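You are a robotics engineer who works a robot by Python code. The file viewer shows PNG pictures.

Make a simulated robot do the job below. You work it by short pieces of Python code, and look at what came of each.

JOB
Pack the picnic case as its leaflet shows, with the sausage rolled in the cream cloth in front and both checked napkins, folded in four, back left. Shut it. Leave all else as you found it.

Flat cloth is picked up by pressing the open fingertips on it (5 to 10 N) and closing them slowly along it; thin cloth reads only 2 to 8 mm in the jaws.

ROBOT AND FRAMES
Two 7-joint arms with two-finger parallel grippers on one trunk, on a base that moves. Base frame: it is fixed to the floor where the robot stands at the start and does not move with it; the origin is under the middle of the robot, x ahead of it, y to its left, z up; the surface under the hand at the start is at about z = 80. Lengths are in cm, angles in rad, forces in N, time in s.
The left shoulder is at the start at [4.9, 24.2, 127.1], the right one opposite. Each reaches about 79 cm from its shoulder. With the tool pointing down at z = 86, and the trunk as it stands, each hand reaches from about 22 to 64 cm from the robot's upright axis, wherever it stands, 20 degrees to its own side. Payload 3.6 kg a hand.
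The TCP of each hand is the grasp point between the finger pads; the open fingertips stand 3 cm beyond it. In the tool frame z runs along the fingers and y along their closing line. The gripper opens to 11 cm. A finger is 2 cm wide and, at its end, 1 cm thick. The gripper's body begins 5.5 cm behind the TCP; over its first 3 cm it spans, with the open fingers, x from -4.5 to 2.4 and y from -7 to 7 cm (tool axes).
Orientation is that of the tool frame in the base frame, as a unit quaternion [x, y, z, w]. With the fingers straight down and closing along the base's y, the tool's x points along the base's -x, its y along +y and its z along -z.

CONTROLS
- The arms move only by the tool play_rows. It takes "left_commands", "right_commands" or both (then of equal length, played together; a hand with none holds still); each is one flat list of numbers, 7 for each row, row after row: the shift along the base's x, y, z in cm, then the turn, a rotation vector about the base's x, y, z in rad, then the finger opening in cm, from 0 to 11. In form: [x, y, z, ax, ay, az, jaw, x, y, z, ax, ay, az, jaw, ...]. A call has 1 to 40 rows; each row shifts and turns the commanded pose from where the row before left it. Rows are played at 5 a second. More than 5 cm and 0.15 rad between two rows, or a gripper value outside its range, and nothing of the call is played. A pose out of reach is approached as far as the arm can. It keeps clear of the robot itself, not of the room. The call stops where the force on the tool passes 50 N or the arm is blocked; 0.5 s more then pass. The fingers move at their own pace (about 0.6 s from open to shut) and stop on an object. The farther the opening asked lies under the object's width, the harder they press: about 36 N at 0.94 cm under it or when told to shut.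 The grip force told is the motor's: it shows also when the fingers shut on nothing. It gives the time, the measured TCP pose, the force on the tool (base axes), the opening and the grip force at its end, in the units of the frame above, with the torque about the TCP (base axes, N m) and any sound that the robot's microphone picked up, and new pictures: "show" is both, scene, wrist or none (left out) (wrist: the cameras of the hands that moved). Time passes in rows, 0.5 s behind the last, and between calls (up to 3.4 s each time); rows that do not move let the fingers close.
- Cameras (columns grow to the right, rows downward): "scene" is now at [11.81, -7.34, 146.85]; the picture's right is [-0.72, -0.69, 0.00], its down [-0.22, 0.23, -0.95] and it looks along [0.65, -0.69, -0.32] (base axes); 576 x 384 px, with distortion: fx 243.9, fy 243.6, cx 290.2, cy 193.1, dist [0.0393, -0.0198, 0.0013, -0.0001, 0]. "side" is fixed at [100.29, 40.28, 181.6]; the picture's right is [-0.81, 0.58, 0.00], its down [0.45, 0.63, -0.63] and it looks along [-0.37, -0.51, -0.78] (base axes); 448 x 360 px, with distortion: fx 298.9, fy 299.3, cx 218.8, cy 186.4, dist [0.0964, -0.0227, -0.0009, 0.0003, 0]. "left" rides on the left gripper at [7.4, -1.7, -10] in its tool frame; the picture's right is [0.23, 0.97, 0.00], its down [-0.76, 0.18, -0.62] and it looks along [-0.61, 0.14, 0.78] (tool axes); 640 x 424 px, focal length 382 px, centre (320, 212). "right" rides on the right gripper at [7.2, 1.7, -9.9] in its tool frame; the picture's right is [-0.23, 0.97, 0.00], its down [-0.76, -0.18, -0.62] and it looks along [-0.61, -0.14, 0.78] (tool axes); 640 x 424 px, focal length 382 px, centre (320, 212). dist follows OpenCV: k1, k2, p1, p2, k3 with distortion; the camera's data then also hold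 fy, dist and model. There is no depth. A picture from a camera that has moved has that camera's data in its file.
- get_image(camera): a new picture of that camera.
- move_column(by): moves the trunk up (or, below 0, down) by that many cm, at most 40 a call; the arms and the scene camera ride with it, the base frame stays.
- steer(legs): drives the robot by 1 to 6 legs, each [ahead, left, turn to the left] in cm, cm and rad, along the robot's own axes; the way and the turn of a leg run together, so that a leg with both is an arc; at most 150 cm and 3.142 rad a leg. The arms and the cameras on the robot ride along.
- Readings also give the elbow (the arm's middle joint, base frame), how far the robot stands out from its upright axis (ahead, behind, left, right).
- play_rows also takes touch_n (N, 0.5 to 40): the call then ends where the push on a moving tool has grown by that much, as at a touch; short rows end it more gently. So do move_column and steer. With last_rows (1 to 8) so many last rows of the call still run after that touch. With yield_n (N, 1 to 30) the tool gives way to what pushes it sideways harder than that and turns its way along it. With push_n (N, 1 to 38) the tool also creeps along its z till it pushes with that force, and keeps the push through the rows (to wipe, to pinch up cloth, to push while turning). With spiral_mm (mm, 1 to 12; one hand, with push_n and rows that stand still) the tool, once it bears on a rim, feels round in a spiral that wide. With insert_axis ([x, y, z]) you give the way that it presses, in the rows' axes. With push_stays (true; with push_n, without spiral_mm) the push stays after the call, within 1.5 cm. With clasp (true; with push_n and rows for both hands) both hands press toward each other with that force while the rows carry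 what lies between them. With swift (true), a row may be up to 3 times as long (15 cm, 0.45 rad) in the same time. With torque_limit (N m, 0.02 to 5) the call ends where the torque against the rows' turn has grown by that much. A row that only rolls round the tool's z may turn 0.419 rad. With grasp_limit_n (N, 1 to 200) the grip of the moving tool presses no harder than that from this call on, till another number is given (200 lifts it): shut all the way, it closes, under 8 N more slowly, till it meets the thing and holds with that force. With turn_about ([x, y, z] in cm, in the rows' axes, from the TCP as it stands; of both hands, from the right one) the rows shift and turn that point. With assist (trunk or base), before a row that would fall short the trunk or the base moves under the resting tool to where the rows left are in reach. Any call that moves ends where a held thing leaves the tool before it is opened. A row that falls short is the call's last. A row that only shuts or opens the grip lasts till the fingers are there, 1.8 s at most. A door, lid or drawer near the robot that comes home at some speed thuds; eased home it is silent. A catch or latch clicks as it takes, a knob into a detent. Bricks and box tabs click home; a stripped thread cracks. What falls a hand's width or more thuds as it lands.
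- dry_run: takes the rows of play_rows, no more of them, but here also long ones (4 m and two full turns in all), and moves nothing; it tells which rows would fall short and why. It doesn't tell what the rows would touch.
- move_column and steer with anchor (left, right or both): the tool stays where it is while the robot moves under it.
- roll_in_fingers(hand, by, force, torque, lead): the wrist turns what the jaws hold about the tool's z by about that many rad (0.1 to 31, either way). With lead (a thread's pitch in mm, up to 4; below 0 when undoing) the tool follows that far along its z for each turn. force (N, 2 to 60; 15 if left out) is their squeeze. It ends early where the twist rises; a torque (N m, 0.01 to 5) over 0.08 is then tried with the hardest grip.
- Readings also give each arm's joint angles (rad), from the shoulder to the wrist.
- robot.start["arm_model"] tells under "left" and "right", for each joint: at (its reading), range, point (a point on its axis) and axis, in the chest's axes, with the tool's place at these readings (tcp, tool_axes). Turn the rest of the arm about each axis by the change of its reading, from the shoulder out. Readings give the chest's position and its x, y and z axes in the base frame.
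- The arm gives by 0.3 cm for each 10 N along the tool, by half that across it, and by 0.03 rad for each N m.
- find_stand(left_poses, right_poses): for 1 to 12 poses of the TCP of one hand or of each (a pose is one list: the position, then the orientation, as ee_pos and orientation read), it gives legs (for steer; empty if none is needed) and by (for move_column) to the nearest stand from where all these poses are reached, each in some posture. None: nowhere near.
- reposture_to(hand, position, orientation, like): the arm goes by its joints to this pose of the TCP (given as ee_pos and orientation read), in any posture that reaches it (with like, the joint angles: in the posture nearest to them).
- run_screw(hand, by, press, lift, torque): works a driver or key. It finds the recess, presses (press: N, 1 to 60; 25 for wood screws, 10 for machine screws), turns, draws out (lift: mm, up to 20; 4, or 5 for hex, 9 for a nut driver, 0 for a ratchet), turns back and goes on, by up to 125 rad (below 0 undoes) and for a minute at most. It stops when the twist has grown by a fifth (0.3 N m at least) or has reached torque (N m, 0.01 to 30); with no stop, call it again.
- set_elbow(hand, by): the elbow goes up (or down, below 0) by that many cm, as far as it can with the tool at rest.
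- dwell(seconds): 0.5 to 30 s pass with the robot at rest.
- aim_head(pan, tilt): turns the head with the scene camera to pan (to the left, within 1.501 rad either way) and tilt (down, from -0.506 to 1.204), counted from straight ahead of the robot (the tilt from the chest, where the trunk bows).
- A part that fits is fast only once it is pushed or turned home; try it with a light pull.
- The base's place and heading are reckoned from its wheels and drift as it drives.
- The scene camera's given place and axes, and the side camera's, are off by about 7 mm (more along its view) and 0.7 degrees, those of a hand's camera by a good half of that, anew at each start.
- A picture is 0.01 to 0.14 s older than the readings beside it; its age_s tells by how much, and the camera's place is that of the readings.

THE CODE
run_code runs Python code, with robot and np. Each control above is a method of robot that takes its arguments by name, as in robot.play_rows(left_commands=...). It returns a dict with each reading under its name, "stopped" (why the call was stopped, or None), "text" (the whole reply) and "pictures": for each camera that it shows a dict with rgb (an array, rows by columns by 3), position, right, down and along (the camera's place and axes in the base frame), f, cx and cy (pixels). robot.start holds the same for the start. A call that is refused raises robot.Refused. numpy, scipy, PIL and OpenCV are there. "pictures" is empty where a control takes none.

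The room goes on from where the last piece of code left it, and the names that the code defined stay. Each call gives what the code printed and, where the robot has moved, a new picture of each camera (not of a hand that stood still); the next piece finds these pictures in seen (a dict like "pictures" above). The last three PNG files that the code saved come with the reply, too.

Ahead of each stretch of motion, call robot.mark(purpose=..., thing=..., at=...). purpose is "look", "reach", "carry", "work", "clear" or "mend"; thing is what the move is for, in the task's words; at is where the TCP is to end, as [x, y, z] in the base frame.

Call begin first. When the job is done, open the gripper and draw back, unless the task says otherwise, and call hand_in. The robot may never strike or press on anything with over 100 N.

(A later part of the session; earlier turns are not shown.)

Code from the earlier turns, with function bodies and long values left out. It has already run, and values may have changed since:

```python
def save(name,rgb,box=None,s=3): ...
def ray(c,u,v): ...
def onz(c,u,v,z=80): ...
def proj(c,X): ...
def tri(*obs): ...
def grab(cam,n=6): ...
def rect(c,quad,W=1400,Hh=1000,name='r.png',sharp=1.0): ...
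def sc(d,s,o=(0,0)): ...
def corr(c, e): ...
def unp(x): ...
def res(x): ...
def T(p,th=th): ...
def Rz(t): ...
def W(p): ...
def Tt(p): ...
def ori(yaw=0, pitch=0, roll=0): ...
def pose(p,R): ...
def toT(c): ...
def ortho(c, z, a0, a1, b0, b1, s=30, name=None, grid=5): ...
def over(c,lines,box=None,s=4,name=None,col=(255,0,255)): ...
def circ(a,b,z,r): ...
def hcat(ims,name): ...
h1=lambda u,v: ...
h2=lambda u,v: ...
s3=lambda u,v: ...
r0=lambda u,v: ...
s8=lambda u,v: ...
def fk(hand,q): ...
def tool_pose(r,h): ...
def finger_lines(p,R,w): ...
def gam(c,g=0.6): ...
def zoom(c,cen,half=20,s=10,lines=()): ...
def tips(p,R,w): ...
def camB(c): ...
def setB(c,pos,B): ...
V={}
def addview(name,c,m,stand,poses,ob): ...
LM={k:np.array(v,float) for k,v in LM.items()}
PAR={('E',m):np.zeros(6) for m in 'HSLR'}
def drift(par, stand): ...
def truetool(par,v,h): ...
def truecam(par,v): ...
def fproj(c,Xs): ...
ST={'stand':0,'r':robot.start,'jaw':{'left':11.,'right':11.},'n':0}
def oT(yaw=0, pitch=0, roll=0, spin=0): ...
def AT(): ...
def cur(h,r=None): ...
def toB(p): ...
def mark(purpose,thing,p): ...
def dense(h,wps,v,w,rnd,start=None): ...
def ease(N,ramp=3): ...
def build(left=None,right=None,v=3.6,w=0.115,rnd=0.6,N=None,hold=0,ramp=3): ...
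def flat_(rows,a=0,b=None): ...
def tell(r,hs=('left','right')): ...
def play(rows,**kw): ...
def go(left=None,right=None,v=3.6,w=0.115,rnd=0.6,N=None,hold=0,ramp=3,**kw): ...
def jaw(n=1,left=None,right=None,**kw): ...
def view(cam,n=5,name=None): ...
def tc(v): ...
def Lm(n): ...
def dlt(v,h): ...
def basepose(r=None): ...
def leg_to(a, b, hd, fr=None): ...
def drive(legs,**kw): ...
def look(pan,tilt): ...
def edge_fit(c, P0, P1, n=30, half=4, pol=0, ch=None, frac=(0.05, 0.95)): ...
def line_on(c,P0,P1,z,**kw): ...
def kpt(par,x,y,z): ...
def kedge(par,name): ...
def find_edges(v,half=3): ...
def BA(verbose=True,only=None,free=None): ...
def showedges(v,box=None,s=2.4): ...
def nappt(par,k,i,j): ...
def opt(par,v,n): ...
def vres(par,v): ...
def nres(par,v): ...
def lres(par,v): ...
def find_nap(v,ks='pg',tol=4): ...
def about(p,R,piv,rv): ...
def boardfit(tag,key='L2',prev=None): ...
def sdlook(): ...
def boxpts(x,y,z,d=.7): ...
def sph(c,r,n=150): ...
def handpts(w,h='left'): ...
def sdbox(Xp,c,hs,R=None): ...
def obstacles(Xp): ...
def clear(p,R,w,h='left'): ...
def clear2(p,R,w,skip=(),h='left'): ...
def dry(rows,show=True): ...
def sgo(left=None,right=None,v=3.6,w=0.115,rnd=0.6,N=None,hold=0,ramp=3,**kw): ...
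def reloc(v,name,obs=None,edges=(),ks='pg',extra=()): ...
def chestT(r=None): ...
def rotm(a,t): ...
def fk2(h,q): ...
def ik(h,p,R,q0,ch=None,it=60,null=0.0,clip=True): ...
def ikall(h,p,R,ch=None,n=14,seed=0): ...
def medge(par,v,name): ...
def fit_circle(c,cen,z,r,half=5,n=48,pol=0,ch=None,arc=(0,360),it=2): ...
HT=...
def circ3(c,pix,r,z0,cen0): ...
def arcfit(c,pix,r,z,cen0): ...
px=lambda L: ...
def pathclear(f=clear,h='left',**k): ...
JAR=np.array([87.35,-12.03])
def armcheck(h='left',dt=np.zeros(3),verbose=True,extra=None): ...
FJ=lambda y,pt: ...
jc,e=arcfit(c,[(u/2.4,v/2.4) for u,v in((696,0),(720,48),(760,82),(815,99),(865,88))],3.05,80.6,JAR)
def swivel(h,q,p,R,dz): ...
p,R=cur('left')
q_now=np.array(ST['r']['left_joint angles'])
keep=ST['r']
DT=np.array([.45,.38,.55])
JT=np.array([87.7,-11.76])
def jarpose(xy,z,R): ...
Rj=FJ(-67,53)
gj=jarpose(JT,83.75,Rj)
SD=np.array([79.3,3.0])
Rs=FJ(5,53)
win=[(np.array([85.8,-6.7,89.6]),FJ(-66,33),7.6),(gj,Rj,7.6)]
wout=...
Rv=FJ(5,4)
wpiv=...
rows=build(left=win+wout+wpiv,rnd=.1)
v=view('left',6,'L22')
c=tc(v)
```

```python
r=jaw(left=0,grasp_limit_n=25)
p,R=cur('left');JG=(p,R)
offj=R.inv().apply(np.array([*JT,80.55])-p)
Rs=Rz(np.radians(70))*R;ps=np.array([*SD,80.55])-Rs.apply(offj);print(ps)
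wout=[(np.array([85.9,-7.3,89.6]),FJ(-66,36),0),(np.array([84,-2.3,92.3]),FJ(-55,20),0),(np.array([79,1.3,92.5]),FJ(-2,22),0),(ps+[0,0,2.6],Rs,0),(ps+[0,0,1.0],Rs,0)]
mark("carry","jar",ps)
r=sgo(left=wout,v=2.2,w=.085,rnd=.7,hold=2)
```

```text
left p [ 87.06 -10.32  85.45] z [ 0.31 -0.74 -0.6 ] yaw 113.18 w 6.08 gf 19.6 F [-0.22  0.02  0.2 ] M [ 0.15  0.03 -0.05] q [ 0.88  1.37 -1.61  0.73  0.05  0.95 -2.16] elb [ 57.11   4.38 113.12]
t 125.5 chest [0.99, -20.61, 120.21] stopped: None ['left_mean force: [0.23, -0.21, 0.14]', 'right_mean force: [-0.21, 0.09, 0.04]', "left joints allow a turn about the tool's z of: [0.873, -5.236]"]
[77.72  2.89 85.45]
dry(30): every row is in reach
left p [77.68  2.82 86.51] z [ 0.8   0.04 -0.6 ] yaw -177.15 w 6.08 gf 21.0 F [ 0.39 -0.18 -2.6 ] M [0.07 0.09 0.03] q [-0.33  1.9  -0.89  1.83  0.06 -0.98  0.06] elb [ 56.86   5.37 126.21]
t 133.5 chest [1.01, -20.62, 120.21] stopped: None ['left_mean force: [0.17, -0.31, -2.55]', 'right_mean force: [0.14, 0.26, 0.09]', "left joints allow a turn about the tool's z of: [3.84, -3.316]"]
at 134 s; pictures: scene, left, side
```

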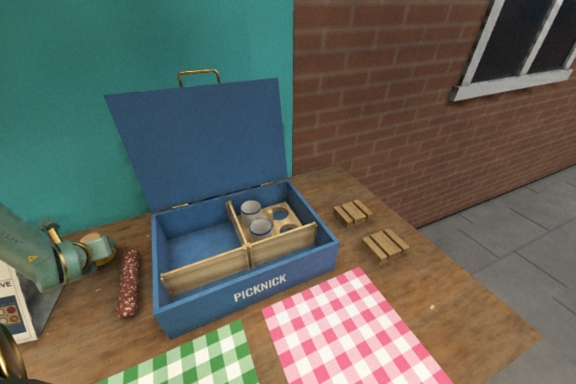

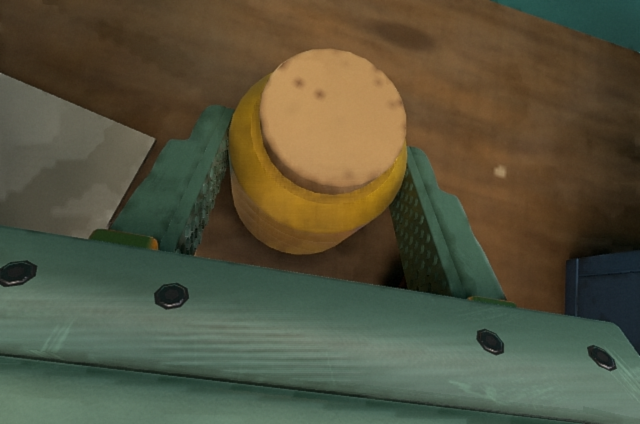

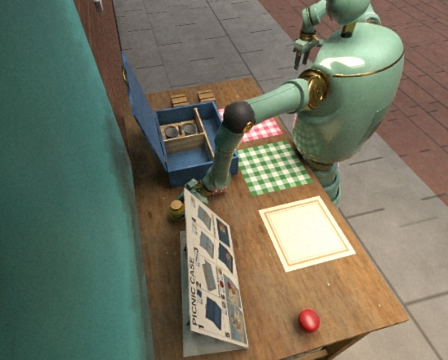

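```python
p,R=cur('left')
r=go(left=[(p-[0,0,1.6],R,0)],v=.3,ramp=1,touch_n=3.5)
p,R=cur('left');jb=p+R.apply(offj);print('jar foot',jb)
Rv=FJ(3,0);gv=jb+[0,0,6.3]
wpiv=[(jb+[0,0,4.7]-2*FJ(3,30).apply([0,0,1]),FJ(3,30),7.6),(gv,Rv,7.6)]
ST['jaw']['left']=7.6
rows=build(left=wpiv,rnd=1.0,w=.1);o=armcheck(dt=DT);dry(rows)
```

```text
left p [77.61  2.83 85.64] z [ 0.8   0.04 -0.6 ] yaw -177.16 w 6.08 gf 20.8 F [ 0.19  0.07 -2.  ] M [0.08 0.07 0.03] q [-0.34  1.87 -0.88  1.81  0.06 -0.99  0.04] elb [ 56.85   5.79 125.29]
t 135.1 chest [0.98, -20.61, 120.2] stopped: stopped in row 5 (left hand): the force on the tool changed by as much as was asked; the commanded pose now lies on the row's line, as far along as the tool got ["left joints allow a turn about the tool's z of: [3.84, -3.316]", "stopped in row 5 (left hand): the force on the tool changed by as much as was asked; the commanded pose now lies on the row's line, as far along as the tool got"]
jar foot [79.19  2.94 80.74]
[77.6  2.8 85.6] (2.5, 'fin', 'table') arm 8.2 leaf err 0.00 [-0.3  1.9 -0.9  1.8  0.1 -1.   0. ] [ 57.   6. 125.]
[77.6  2.8 85.7] (2.6, 'fin', 'table') arm 8.1 leaf err 0.00 [-0.3  1.9 -0.9  1.8  0.1 -0.9 -0. ] [ 57.   6. 126.]
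[77.7  2.8 86. ] (2.7, 'fin', 'table') arm 7.9 leaf err 0.00 [-0.3  1.9 -0.9  1.8  0.1 -0.8 -0. ] [ 57.   6. 126.]
[77.9  2.9 86.3] (2.9, 'fin', 'table') arm 7.5 leaf err 0.00 [-0.3  1.9 -0.9  1.8  0.1 -0.7 -0.1] [ 57.   5. 128.]
[78.   2.9 86.6] (3.1, 'fin', 'table') arm 7.1 leaf err 0.00 [-0.3  2.  -0.9  1.8  0.1 -0.5 -0.2] [ 57.   4. 129.]
[78.2  2.9 86.9] (3.3, 'fin', 'table') arm 6.5 leaf err 0.00 [-0.3  2.  -0.9  1.7  0.1 -0.3 -0.2] [ 57.   3. 130.]
[78.3  2.9 87.1] (3.4, 'fin', 'table') arm 5.9 leaf err 0.00 [-0.4  2.1 -0.9  1.7  0.1 -0.1 -0.3] [ 57.   2. 130.]
[78.5  2.9 87.1] (3.4, 'fin', 'table') arm 5.3 leaf err 0.00 [-0.5  2.1 -0.8  1.6  0.1  0.1 -0.3] [ 57.   1. 130.]
[78.7  2.9 87.1] (3.4, 'fin', 'table') arm 4.8 leaf err 0.00 [-0.5  2.1 -0.8  1.5  0.   0.3 -0.3] [ 58.  -0. 130.]
[78.9  2.9 87.1] (3.4, 'wrist', 'leaf') arm 4.4 leaf err 0.00 [-0.6  2.1 -0.7  1.4 -0.1  0.4 -0.3] [ 58.  -1. 129.]
[79.   2.9 87.1] (3.4, 'wrist', 'leaf') arm 4.3 leaf err 0.00 [-0.7  2.1 -0.7  1.3 -0.2  0.6 -0.3] [ 59.  -1. 128.]
[79.1  2.9 87. ] (3.4, 'wrist', 'leaf') arm 4.3 leaf err 0.00 [-0.7  2.  -0.6  1.2 -0.3  0.8 -0.3] [ 59.  -0. 127.]
[79.2  2.9 87. ] (3.5, 'fin', 'table') arm 4.3 leaf err 0.00 [-0.7  2.  -0.6  1.2 -0.3  0.8 -0.3] [ 59.   0. 126.]
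dry(12): every row is in reach
at 135 s; pictures: scene, left, side
```

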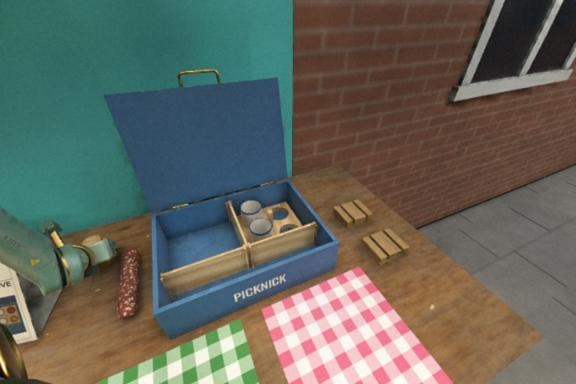

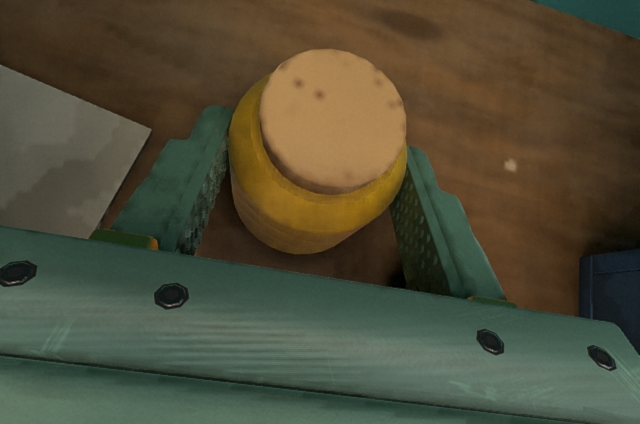

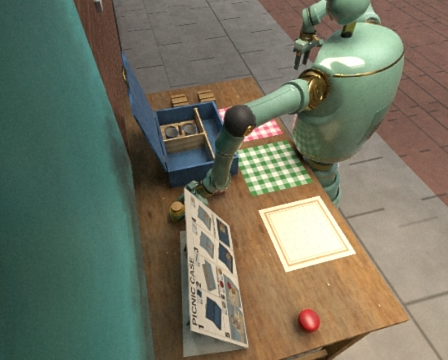

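```python
ST['jaw']['left']=0
mark("reach","jar",gv)
r=jaw(left=7.8)
wpiv=[(a,b,7.8) for a,b,_ in wpiv]
r=sgo(left=wpiv,rnd=1.0,w=.08)
v=view('left',6,'L23');c=tc(v)
over(gam(c,.7),[circ(*jb[:2],jb[2]+7.2,2.05),circ(*jb[:2],jb[2]+5,3.0),circ(*jb[:2],jb[2],3.0)],(150,0,490,280),4,'o.png')
```

```text
left p [77.68  2.8  85.71] z [ 0.8   0.04 -0.6 ] yaw -177.11 w 7.78 gf 0.1 F [ 0.2  -0.25 -0.1 ] M [0.08 0.02 0.04] q [-0.34  1.87 -0.88  1.81  0.06 -0.99  0.03] elb [ 56.85   5.79 125.29]
t 135.7 chest [0.98, -20.62, 120.21] stopped: None ['left_mean force: [0.13, -0.18, -0.54]', 'right_mean force: [0.05, 0.32, -0.01]', "left joints allow a turn about the tool's z of: [3.84, -3.316]"]
dry(14): every row is in reach
left p [79.23  2.94 86.96] z [ 0. -0. -1.] yaw -176.85 w 7.78 gf 0.1 F [ 0.42 -0.27  0.1 ] M [0.03 0.05 0.  ] q [-0.72  2.03 -0.6   1.17 -0.29  0.81 -0.31] elb [ 58.75  -0.33 126.22]
t 138.9 chest [1.0, -20.62, 120.21] stopped: None ["left joints allow a turn about the tool's z of: [2.967, -3.84]"]
at 139 s; pictures: scene, left, side, o.png
```

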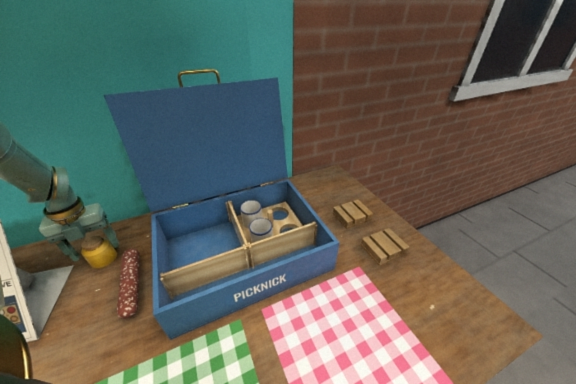

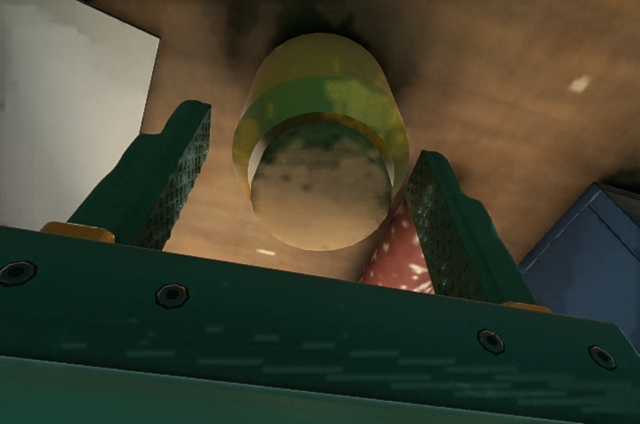

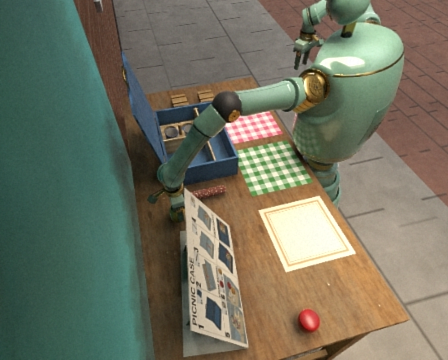

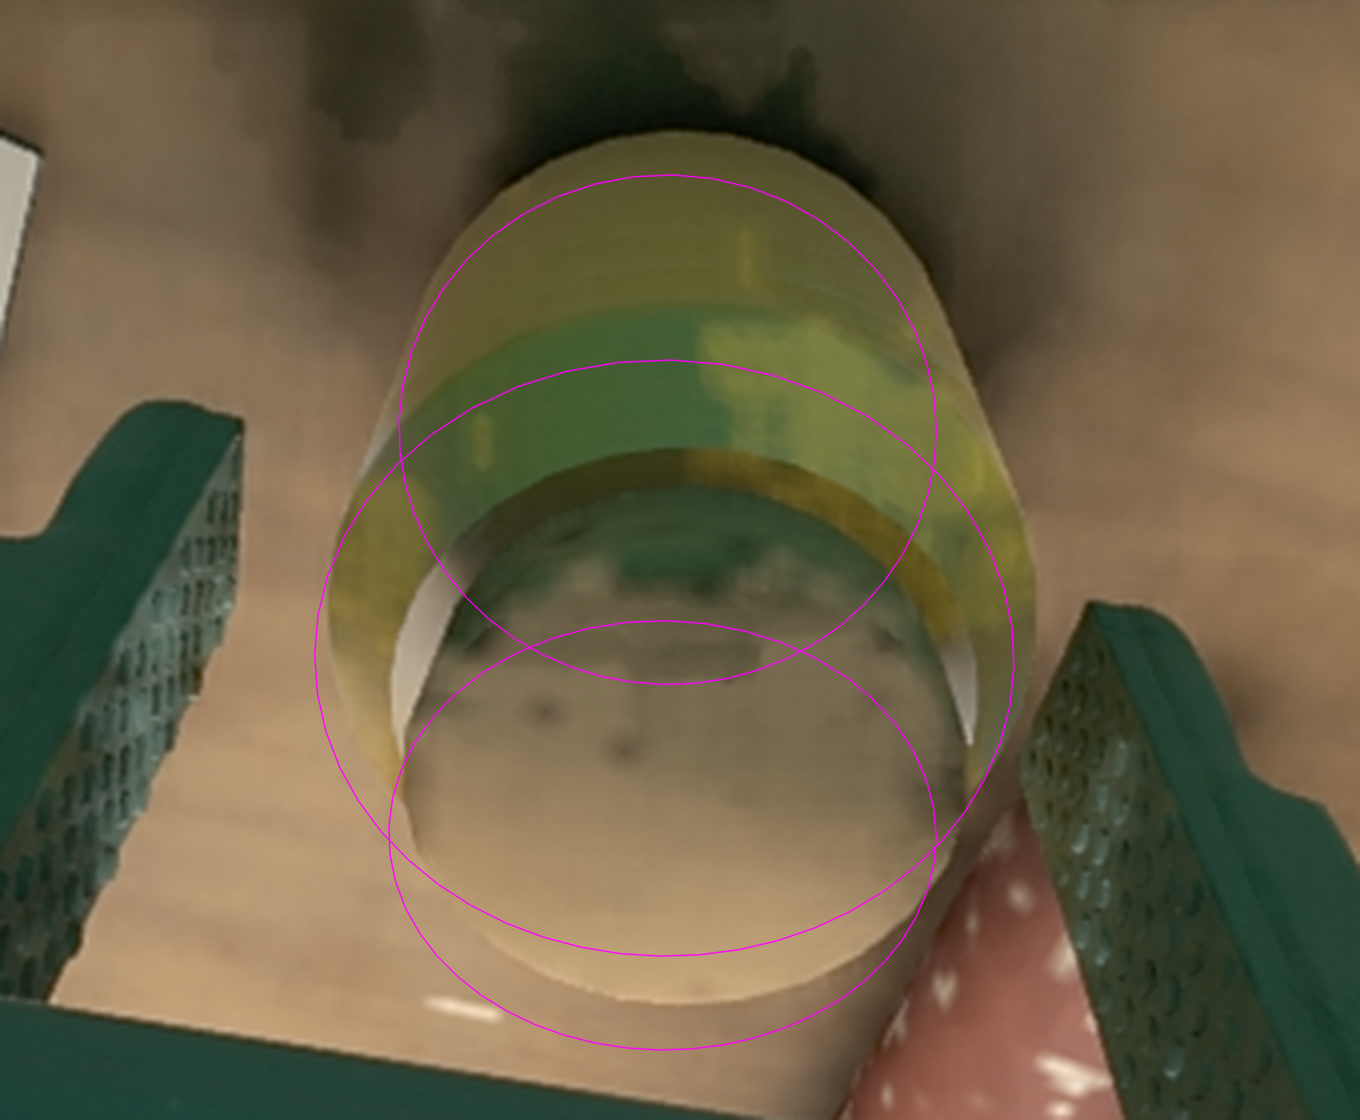

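```python
c=tc(V['L23']);p,R=cur('left')
px4=lambda L:[(150+u/4,v/4) for u,v in L]
x,e=circ3(c,px4([(405,780),(968,790),(680,1002),(500,950),(890,930)]),2.1,87.9,p);print('lid',x,e)
jc,e=arcfit(c,px4([(450,250),(510,183),(590,143),(680,130),(780,148),(870,200),(925,270)]),2.97,80.65,p);print('foot',jc,e)
print(arcfit(c,px4([(328,600),(1036,600),(680,303),(480,358)]),3.0,85.7,p))
t=np.array([*jc,p[2]])
r=go(left=[(t,R,7.2)],N=2,ramp=1)
r=jaw(left=0)
p,R=cur('left');JG2=(p,R)
v=view('left',6,'L24');c=tc(v)
over(gam(c,.7),[circ(*p[:2],80.65,2.97),circ(*p[:2],85.7,3.0)],(150,0,490,280),4,'o.png')
h=HT['FR']
for yw in(225,45):
    R2=oT(yw);t=np.array([*h,83.3+p[2]-80.65])
    mid=oT((183+yw)/2)
    rows=build(left=[(p+[-1,0,6],None,0),((70,1,100),None,0),((64,-18,101),mid,0),((t[0],t[1]+3,100.6),R2,0),((t[0],t[1],96),R2,0),(t,R2,0)],rnd=.7,hold=2)
    print(yw,pathclear(w=6.1));dry(rows)
```

```text
lid [79.61  2.88 87.72] 0.022367281710057085
foot [79.67  2.92] [ 0.02  0.02 -0.01 -0.03 -0.02  0.01  0.03]
(array([79.62,  2.91]), array([-0.01, -0.01,  0.  ,  0.  ]))
left p [79.58  2.94 86.98] z [-0. -0. -1.] yaw -176.85 w 7.2 gf 0.1 F [-0.09 -0.03  0.2 ] M [ 0.02 -0.02 -0.01] q [-0.74  2.02 -0.58  1.14 -0.3   0.83 -0.31] elb [ 58.74  -0.34 125.9 ]
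t 139.5 chest [0.99, -20.63, 120.2] stopped: None ["left joints allow a turn about the tool's z of: [2.967, -3.84]"]
left p [79.63  2.93 87.03] z [-0. -0. -1.] yaw -176.96 w 6.08 gf 21.5 F [-2.11 -1.21  3.7 ] M [0.16 0.06 0.02] q [-0.75  2.02 -0.57  1.13 -0.3   0.84 -0.31] elb [ 58.89  -0.4  125.81]
t 141.5 chest [0.92, -20.63, 120.19] stopped: None ['left_mean force: [-0.79, -0.46, 1.07]', 'right_mean force: [0.04, 0.31, 0.06]', "left joints allow a turn about the tool's z of: [2.967, -3.84]"]
225 (1.3, 'fin', 'case')
dry(25): every row is in reach
45 (1.3, 'fin', 'case')
dry(33): every row is in reach
at 142 s; pictures: scene, left, side, o.png
```

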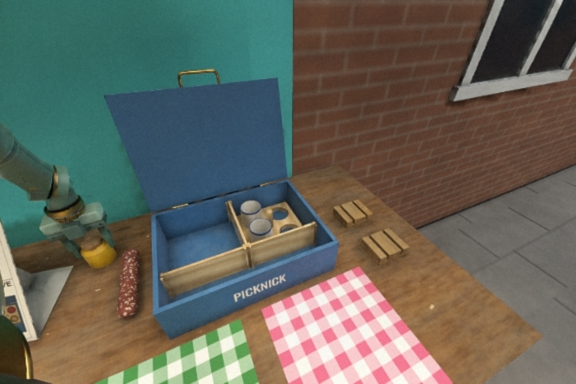

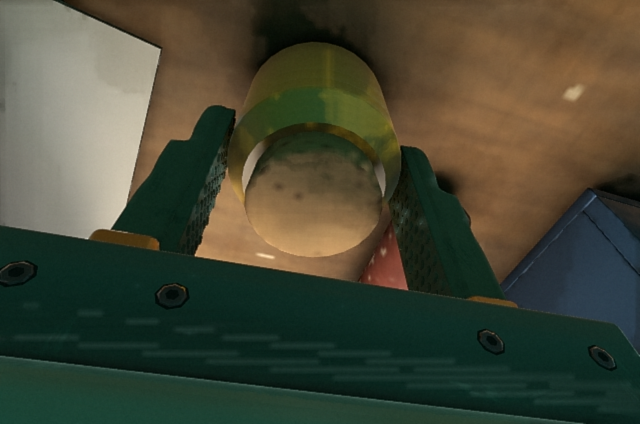

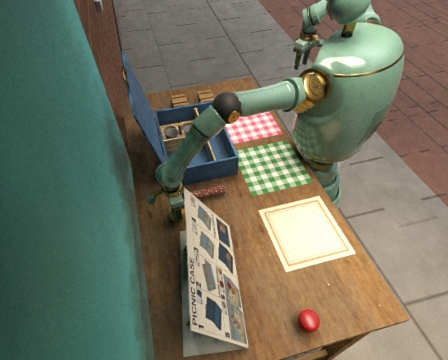

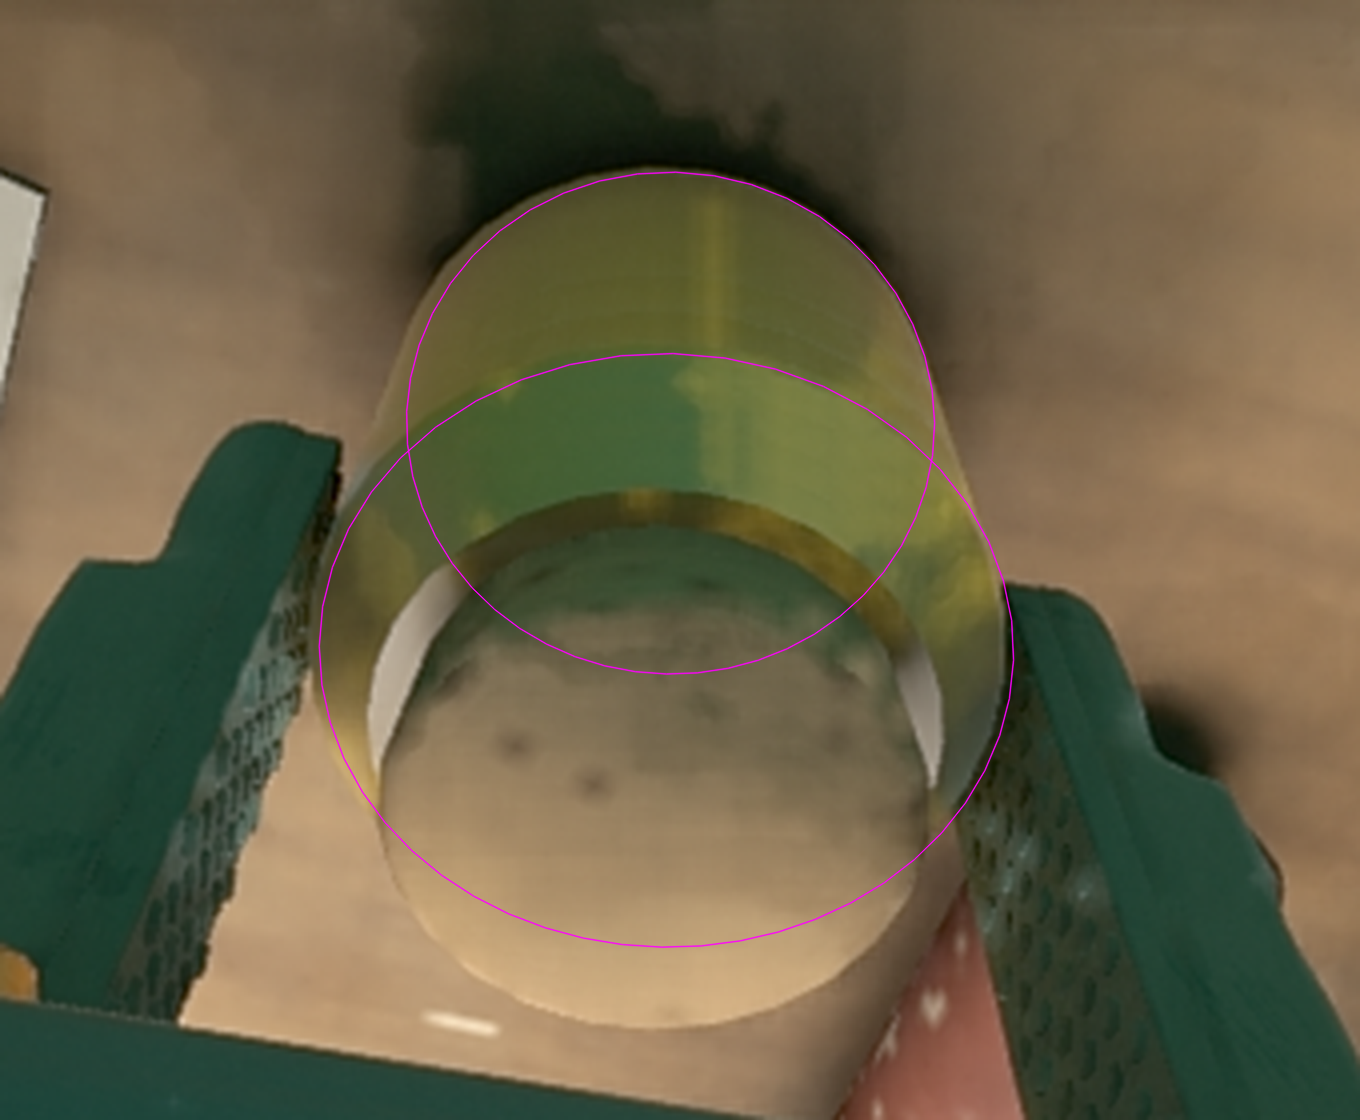

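```python
R2=oT(225);t=np.array([*h,83.6+p[2]-80.65]);JH=p[2]-80.65
mark("carry","jar",t-[0,0,2.8])
r=sgo(left=[(p+[-1,0,6],None,0),((69,1,100),None,0),((63,-18,101),oT(204),0),((t[0],t[1]+3,100.6),R2,0),((t[0],t[1],96),R2,0),(t,R2,0)],rnd=.7,hold=2)
v=view('left',6,'L25');c=tc(v);p,R=cur('left')
over(gam(c,.7),[circ(*h,82.65,3.2),circ(*p[:2],p[2]-JH,2.97)],(200,0,440,160),6,'o.png')
```

```text
dry(25): every row is in reach
left p [ 64.79 -46.53  89.92] z [ 0.  0. -1.] yaw -135.23 w 6.08 gf 21.9 F [-0.12 -0.26 -2.6 ] M [ 0.06 -0.01  0.  ] q [ 1.32  0.64 -1.21  1.08 -2.49  1.87  1.56] elb [ 56.44 -18.87 110.91]
t 150.1 chest [1.0, -20.68, 120.2] stopped: None ['left_mean force: [0.09, -0.13, -2.74]', 'right_mean force: [-0.08, 0.24, 0.14]', "left joints allow a turn about the tool's z of: [4.712, -1.571]"]
at 150 s; pictures: scene, left, side, o.png
```

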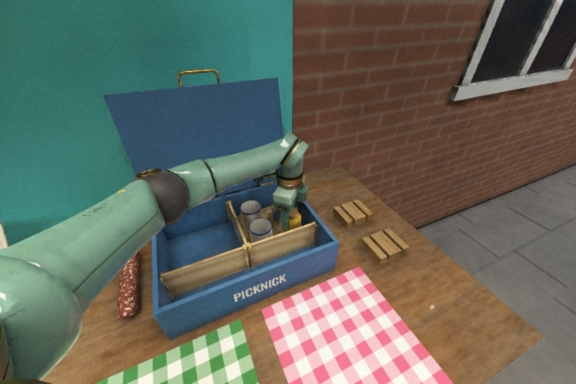

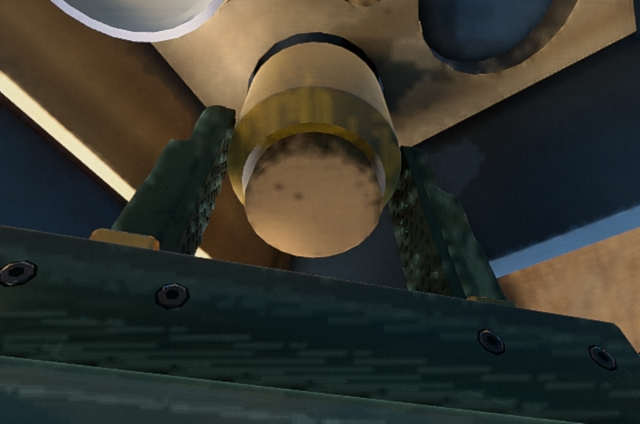

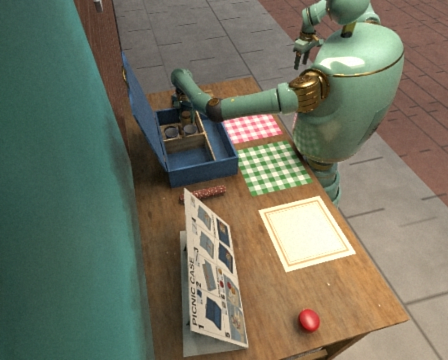

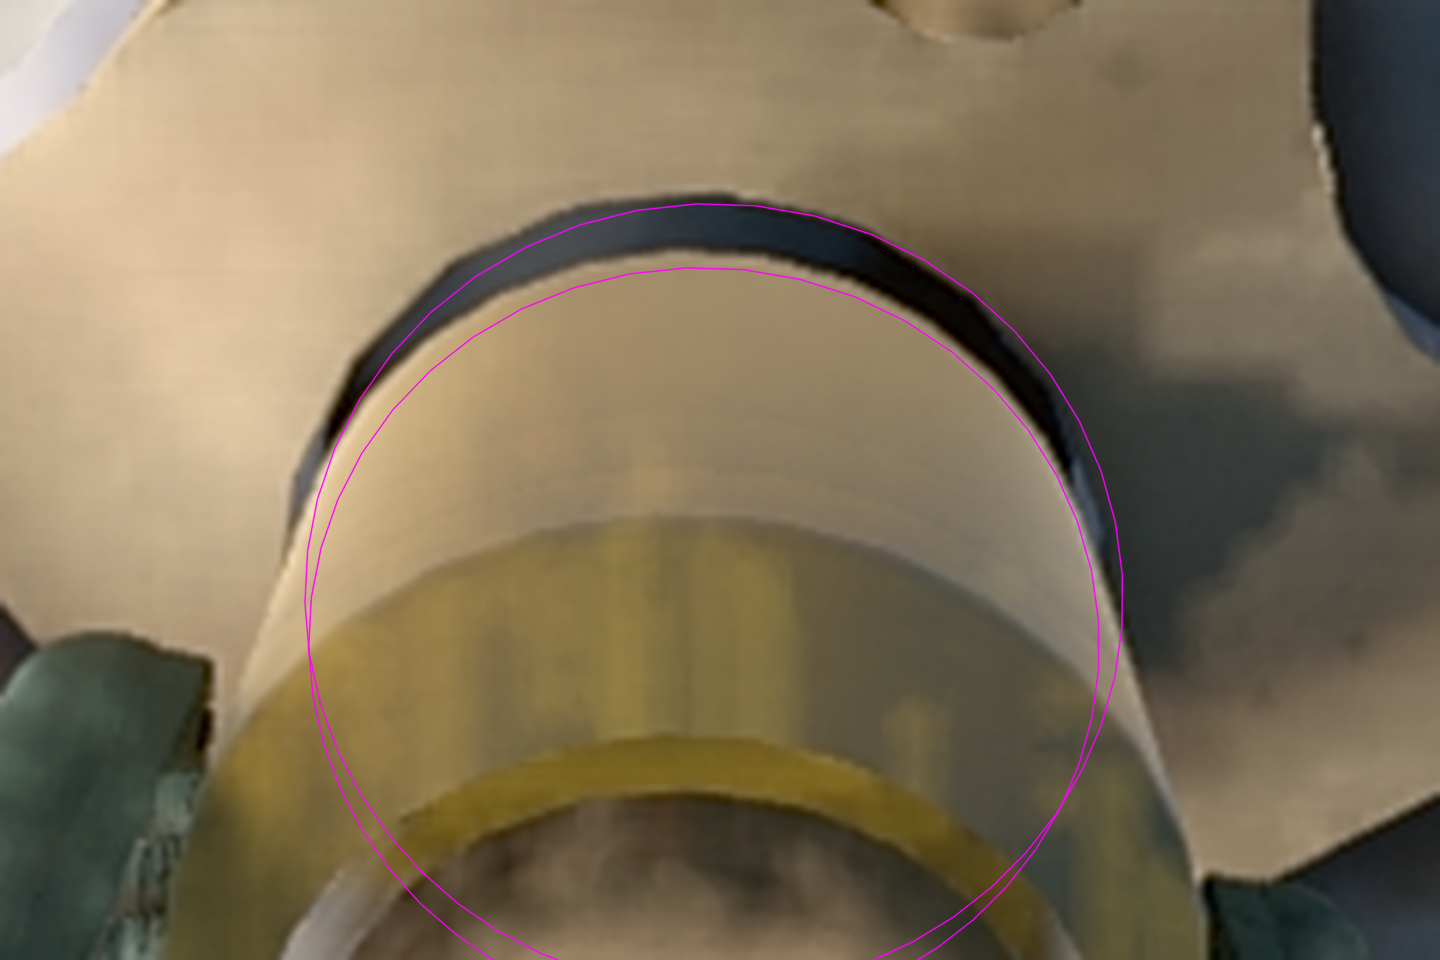

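```python
hc,e1=arcfit(c,px([(293,485),(353,362),(450,265),(575,207),(720,192),(860,225),(975,298),(1060,400),(1108,530)]),3.22,82.8,h)
cc,e2=arcfit(c,px([(335,440),(420,340),(540,274),(690,250),(840,272),(960,338),(1050,440)]),3.0,p[2]-JH+.05,h)
print(hc,e1,cc,e2,p)
sh=hc-cc;print(sh)
q=p+[*sh,0]
r=go(left=[(q+[0,0,-.15],R,0),(q+[0,0,-3.3],R,0)],v=.3,rnd=0,ramp=1,touch_n=4.5)
```

```text
[ 64.76 -46.44] [ 0.01 -0.    0.01 -0.   -0.   -0.   -0.01  0.    0.01] [ 64.8  -46.38] [ 0.04  0.02 -0.02 -0.04 -0.01  0.02  0.04] [ 64.79 -46.53  89.92]
[-0.04 -0.06]
left p [ 64.77 -46.62  87.4 ] z [ 0.  0. -1.] yaw -135.23 w 6.08 gf 21.9 F [ 0.34  0.23 -0.7 ] M [ 0.   -0.01  0.  ] q [ 1.28  0.61 -1.2   1.03 -2.49  1.8   1.57] elb [ 55.87 -19.33 109.69]
t 152.8 chest [0.98, -20.64, 120.2] stopped: stopped in row 11 (left hand): the force on the tool changed by as much as was asked; the commanded pose now lies on the row's line, as far along as the tool got ["left joints allow a turn about the tool's z of: [4.712, -1.571]", "stopped in row 11 (left hand): the force on the tool changed by as much as was asked; the commanded pose now lies on the row's line, as far along as the tool got"]
at 153 s; pictures: scene, left, side
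```

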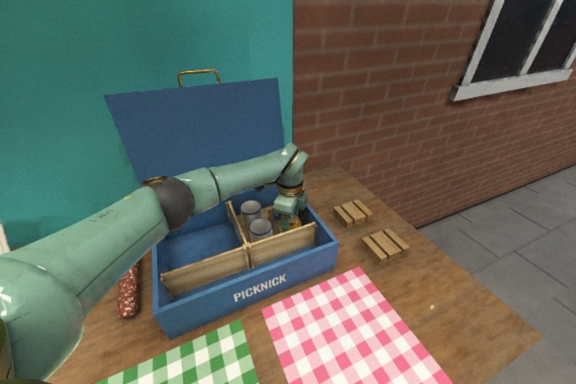

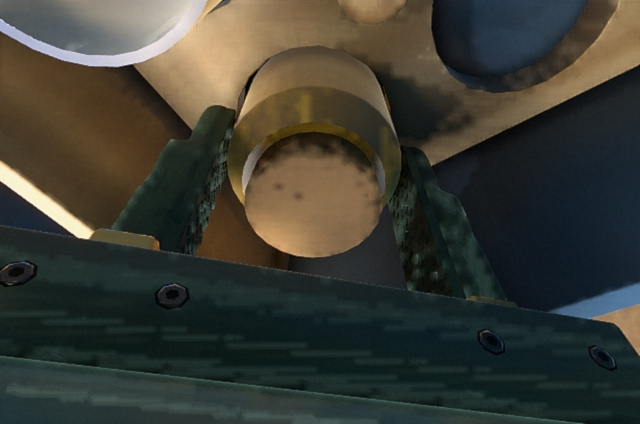

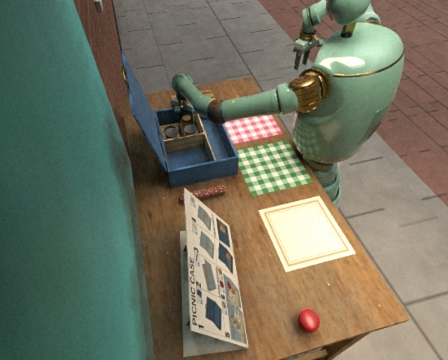

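```python
p,R=cur('left')
mark("clear","jar",p+[0,0,9])
r=jaw(left=6.7)
g=np.array([67.4,-3.7,84.0])
mark("reach","sausage",g)
wps=[(p+[0,0,8],R,6.7),((65,-38,99),None,6.5),((66.5,-9,99),oT(185),6),((g[0],g[1],97),oT(180),5.8),((g[0],g[1],92),oT(180),5.8)]
rows=build(left=wps,rnd=.7);print(pathclear());assert dry(rows);r=play(rows)
v=view('left',6,'L26');c=tc(v)
vh=view('scene',6,'H26')
hcat([ortho(gam(c,.8),82.2,52,82,-14,6,32,grid=2),over(gam(tc(vh),.8),[],(210,170,340,280),7)],'o.png')
```

```text
left p [ 64.72 -46.62  87.33] z [ 0.  0. -1.] yaw -135.12 w 6.66 gf 0.0 F [ 0.2  -0.25  0.1 ] M [ 0.05  0.02 -0.01] q [ 1.28  0.61 -1.2   1.03 -2.49  1.8   1.57] elb [ 55.83 -19.25 109.69]
t 153.4 chest [0.98, -20.66, 120.2] stopped: None ['left_mean force: [0.15, -0.03, 0.04]', 'right_mean force: [-0.05, 0.05, 0.13]', "left joints allow a turn about the tool's z of: [4.712, -1.571]"]
(1.1, 'fin', 'case')
dry(18): every row is in reach
left p [67.48 -3.67 92.07] z [ 0.  0. -1.] yaw -179.75 w 5.76 gf 0.0 F [ 0.16 -0.15  0.1 ] M [0.04 0.01 0.  ] q [ 1.2   1.93 -1.53  1.9  -1.91  1.3   0.59] elb [ 50.03  15.52 124.01]
t 157.4 chest [1.02, -20.62, 120.19] stopped: None ["left joints allow a turn about the tool's z of: [3.491, -2.443]"]
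at 157 s; pictures: scene, left, side, o.png
```

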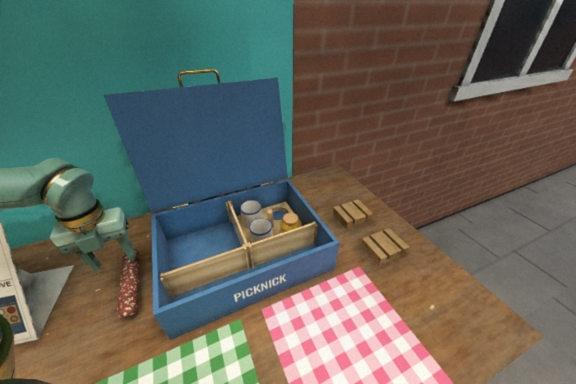

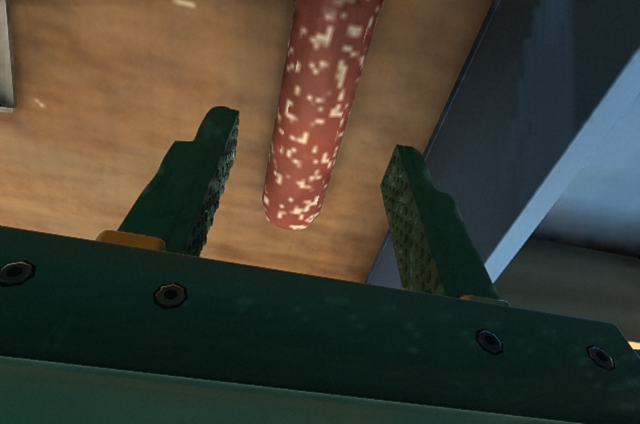

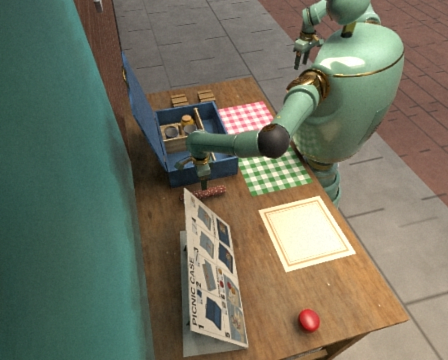

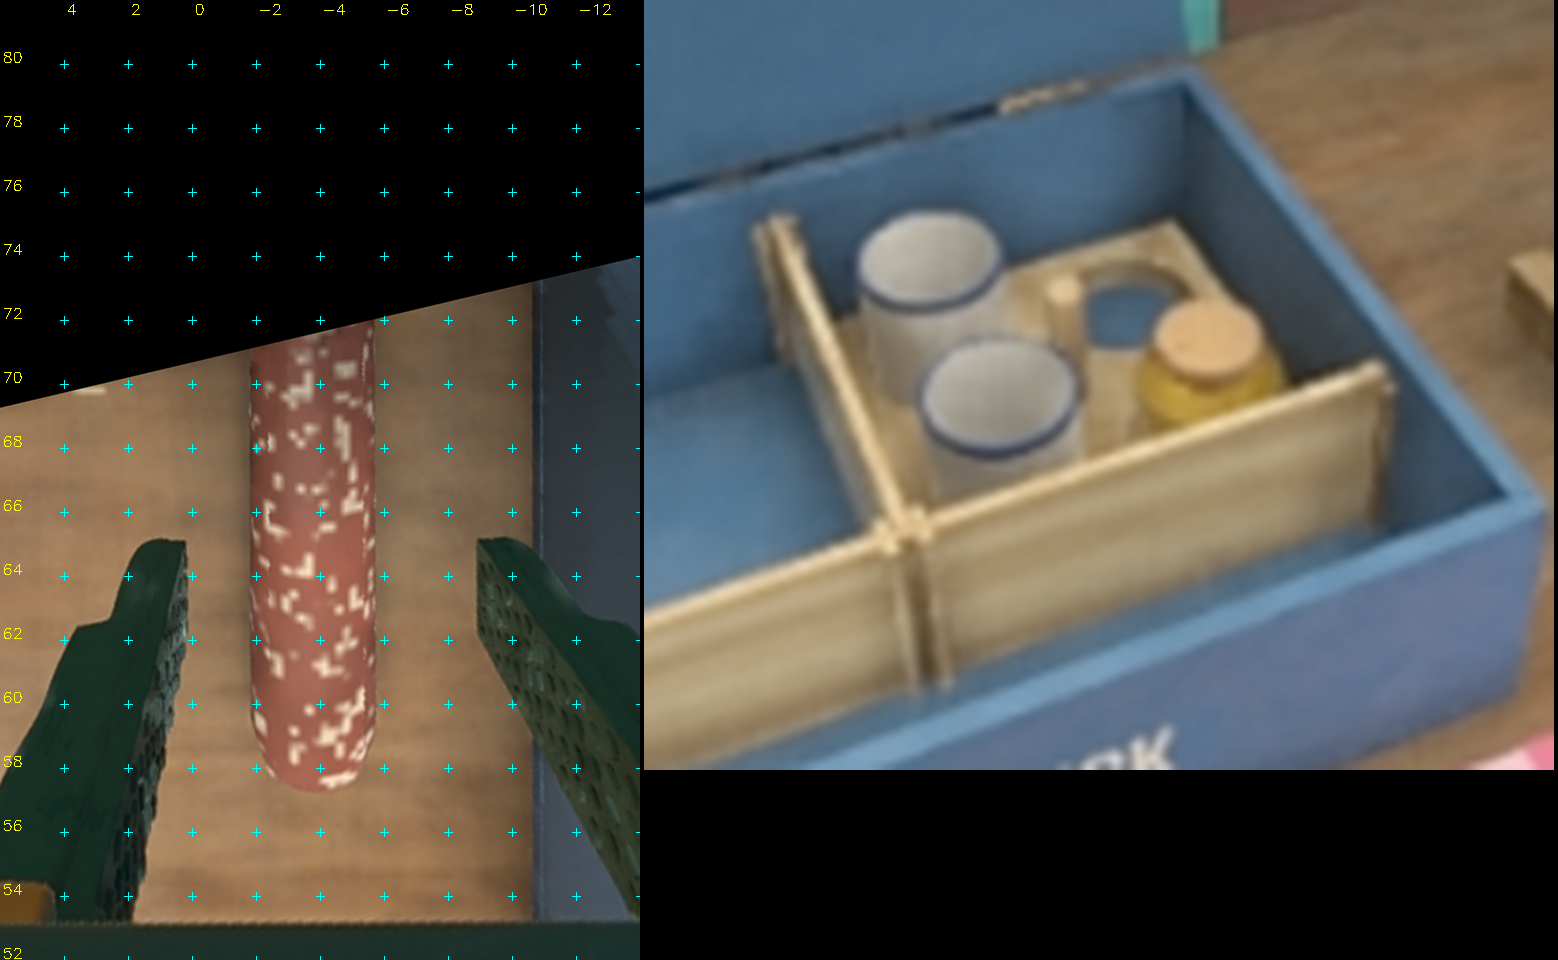

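```python
c21=tc(V['L21']);print('far end',onz(c21,925/2.4,465/2.4,82.45))
g=np.array([67.75,-3.76,84.1])
r=sgo(left=[(g,oT(180),5.4)],v=2.5)
r=jaw(left=0,grasp_limit_n=12)
p,R=cur('left');SAUS=(p,R)
mark("carry","sausage",(31,22.8,84))
wps=[(p+[0,0,11],None,0),((60,-12,100),oT(190),0),((49,-27,100),oT(213),0)]
r=sgo(left=wps,rnd=.8,hold=2)
```

```text
far end [77.99 -3.67 82.45]
dry(6): every row is in reach
left p [67.76 -3.75 84.11] z [-0.  0. -1.] yaw -179.87 w 5.47 gf 0.0 F [ 0.42 -0.27  0.2 ] M [ 0.05  0.06 -0.01] q [ 1.15  1.78 -1.71  1.77 -1.87  1.03  0.7 ] elb [ 52.79  12.9  121.51]
t 158.9 chest [1.02, -20.64, 120.19] stopped: None ["left joints allow a turn about the tool's z of: [3.665, -2.269]"]
left p [67.78 -3.75 84.11] z [-0. -0. -1.] yaw -179.87 w 3.85 gf 9.8 F [ 1.27 -0.28  1.3 ] M [ 0.05 -0.    0.01] q [ 1.15  1.78 -1.71  1.77 -1.86  1.03  0.69] elb [ 52.79  12.9  121.51]
t 160.6 chest [1.01, -20.63, 120.19] stopped: None ['left_mean force: [0.0, -0.21, 0.39]', 'right_mean force: [-0.01, 0.06, 0.1]', "left joints allow a turn about the tool's z of: [3.665, -2.269]"]
dry(16): every row is in reach
left p [ 48.98 -26.99  99.96] z [-0.  0. -1.] yaw -147.31 w 3.82 gf 9.9 F [ 0.26 -0.12 -2.3 ] M [ 0.03  0.03 -0.01] q [ 1.33  1.29 -1.19  2.36 -2.3   2.03  1.92] elb [ 59.12   0.1  116.79]
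t 164.1 chest [1.01, -20.67, 120.11] stopped: None ['left_mean force: [0.07, -0.26, -2.21]', 'right_mean force: [0.0, 0.11, -0.01]', "left joints allow a turn about the tool's z of: [5.061, -1.396]"]
at 164 s; pictures: scene, left, side
```

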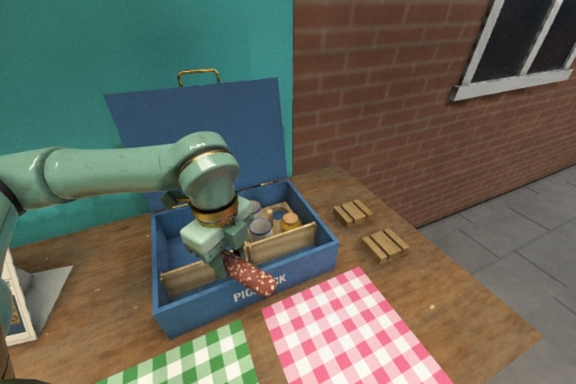

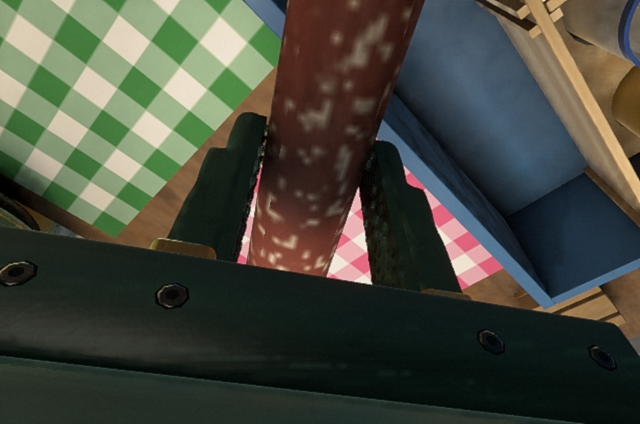

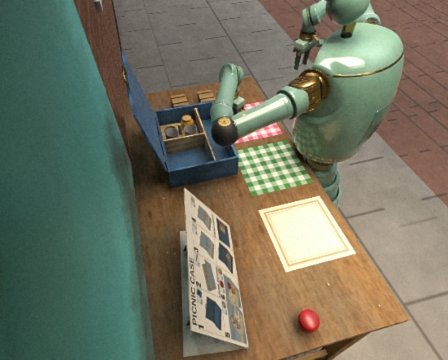

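```python
b0=basepose();m=(0.5,-8.0,-48.0)
legs=[leg_to(*m),leg_to(-10,22.8,0,fr=m)];print(legs)
r=drive(legs)
look(0.0,1.0)
v=view('scene',6,'H27');c=tc(v)
over(c,[[Lm(n)] for n in LM if ('X',n) in PAR and n[0] in 'cgpkalT'],None,2.6,'o.png')
```

```text
[[-7.68, 0.8, 0.1472], [-22.78, 24.58, 0.8378]]
left p [26.25 52.22 99.97] z [ 0.01  0.   -1.  ] yaw -92.56 w 3.82 gf 10.2 F [ 0.09  0.03 -2.1 ] M [-0.01  0.03 -0.01] q [ 1.33  1.29 -1.19  2.37 -2.31  2.03  1.93] elb [  9.99  76.21 116.8 ]
right p [ 20.93   2.43 104.8 ] z [ 0.  0. -1.] yaw -6.07 w 5.54 gf 0.1 F [-0.07  0.19  0.1 ] M [-0.03 -0.   -0.01] q [ 2.07  0.98 -1.78  2.51  2.31 -1.76  2.13] elb [ 15.19 -25.81 126.39]
t 167.6 chest [4.55, 22.87, 120.09] stopped: None []
base [-9.27 23.47 -1.49] [40.0, 32.0, 60.0, 55.0]
at 169 s; pictures: scene, right, left, side, o.png
```

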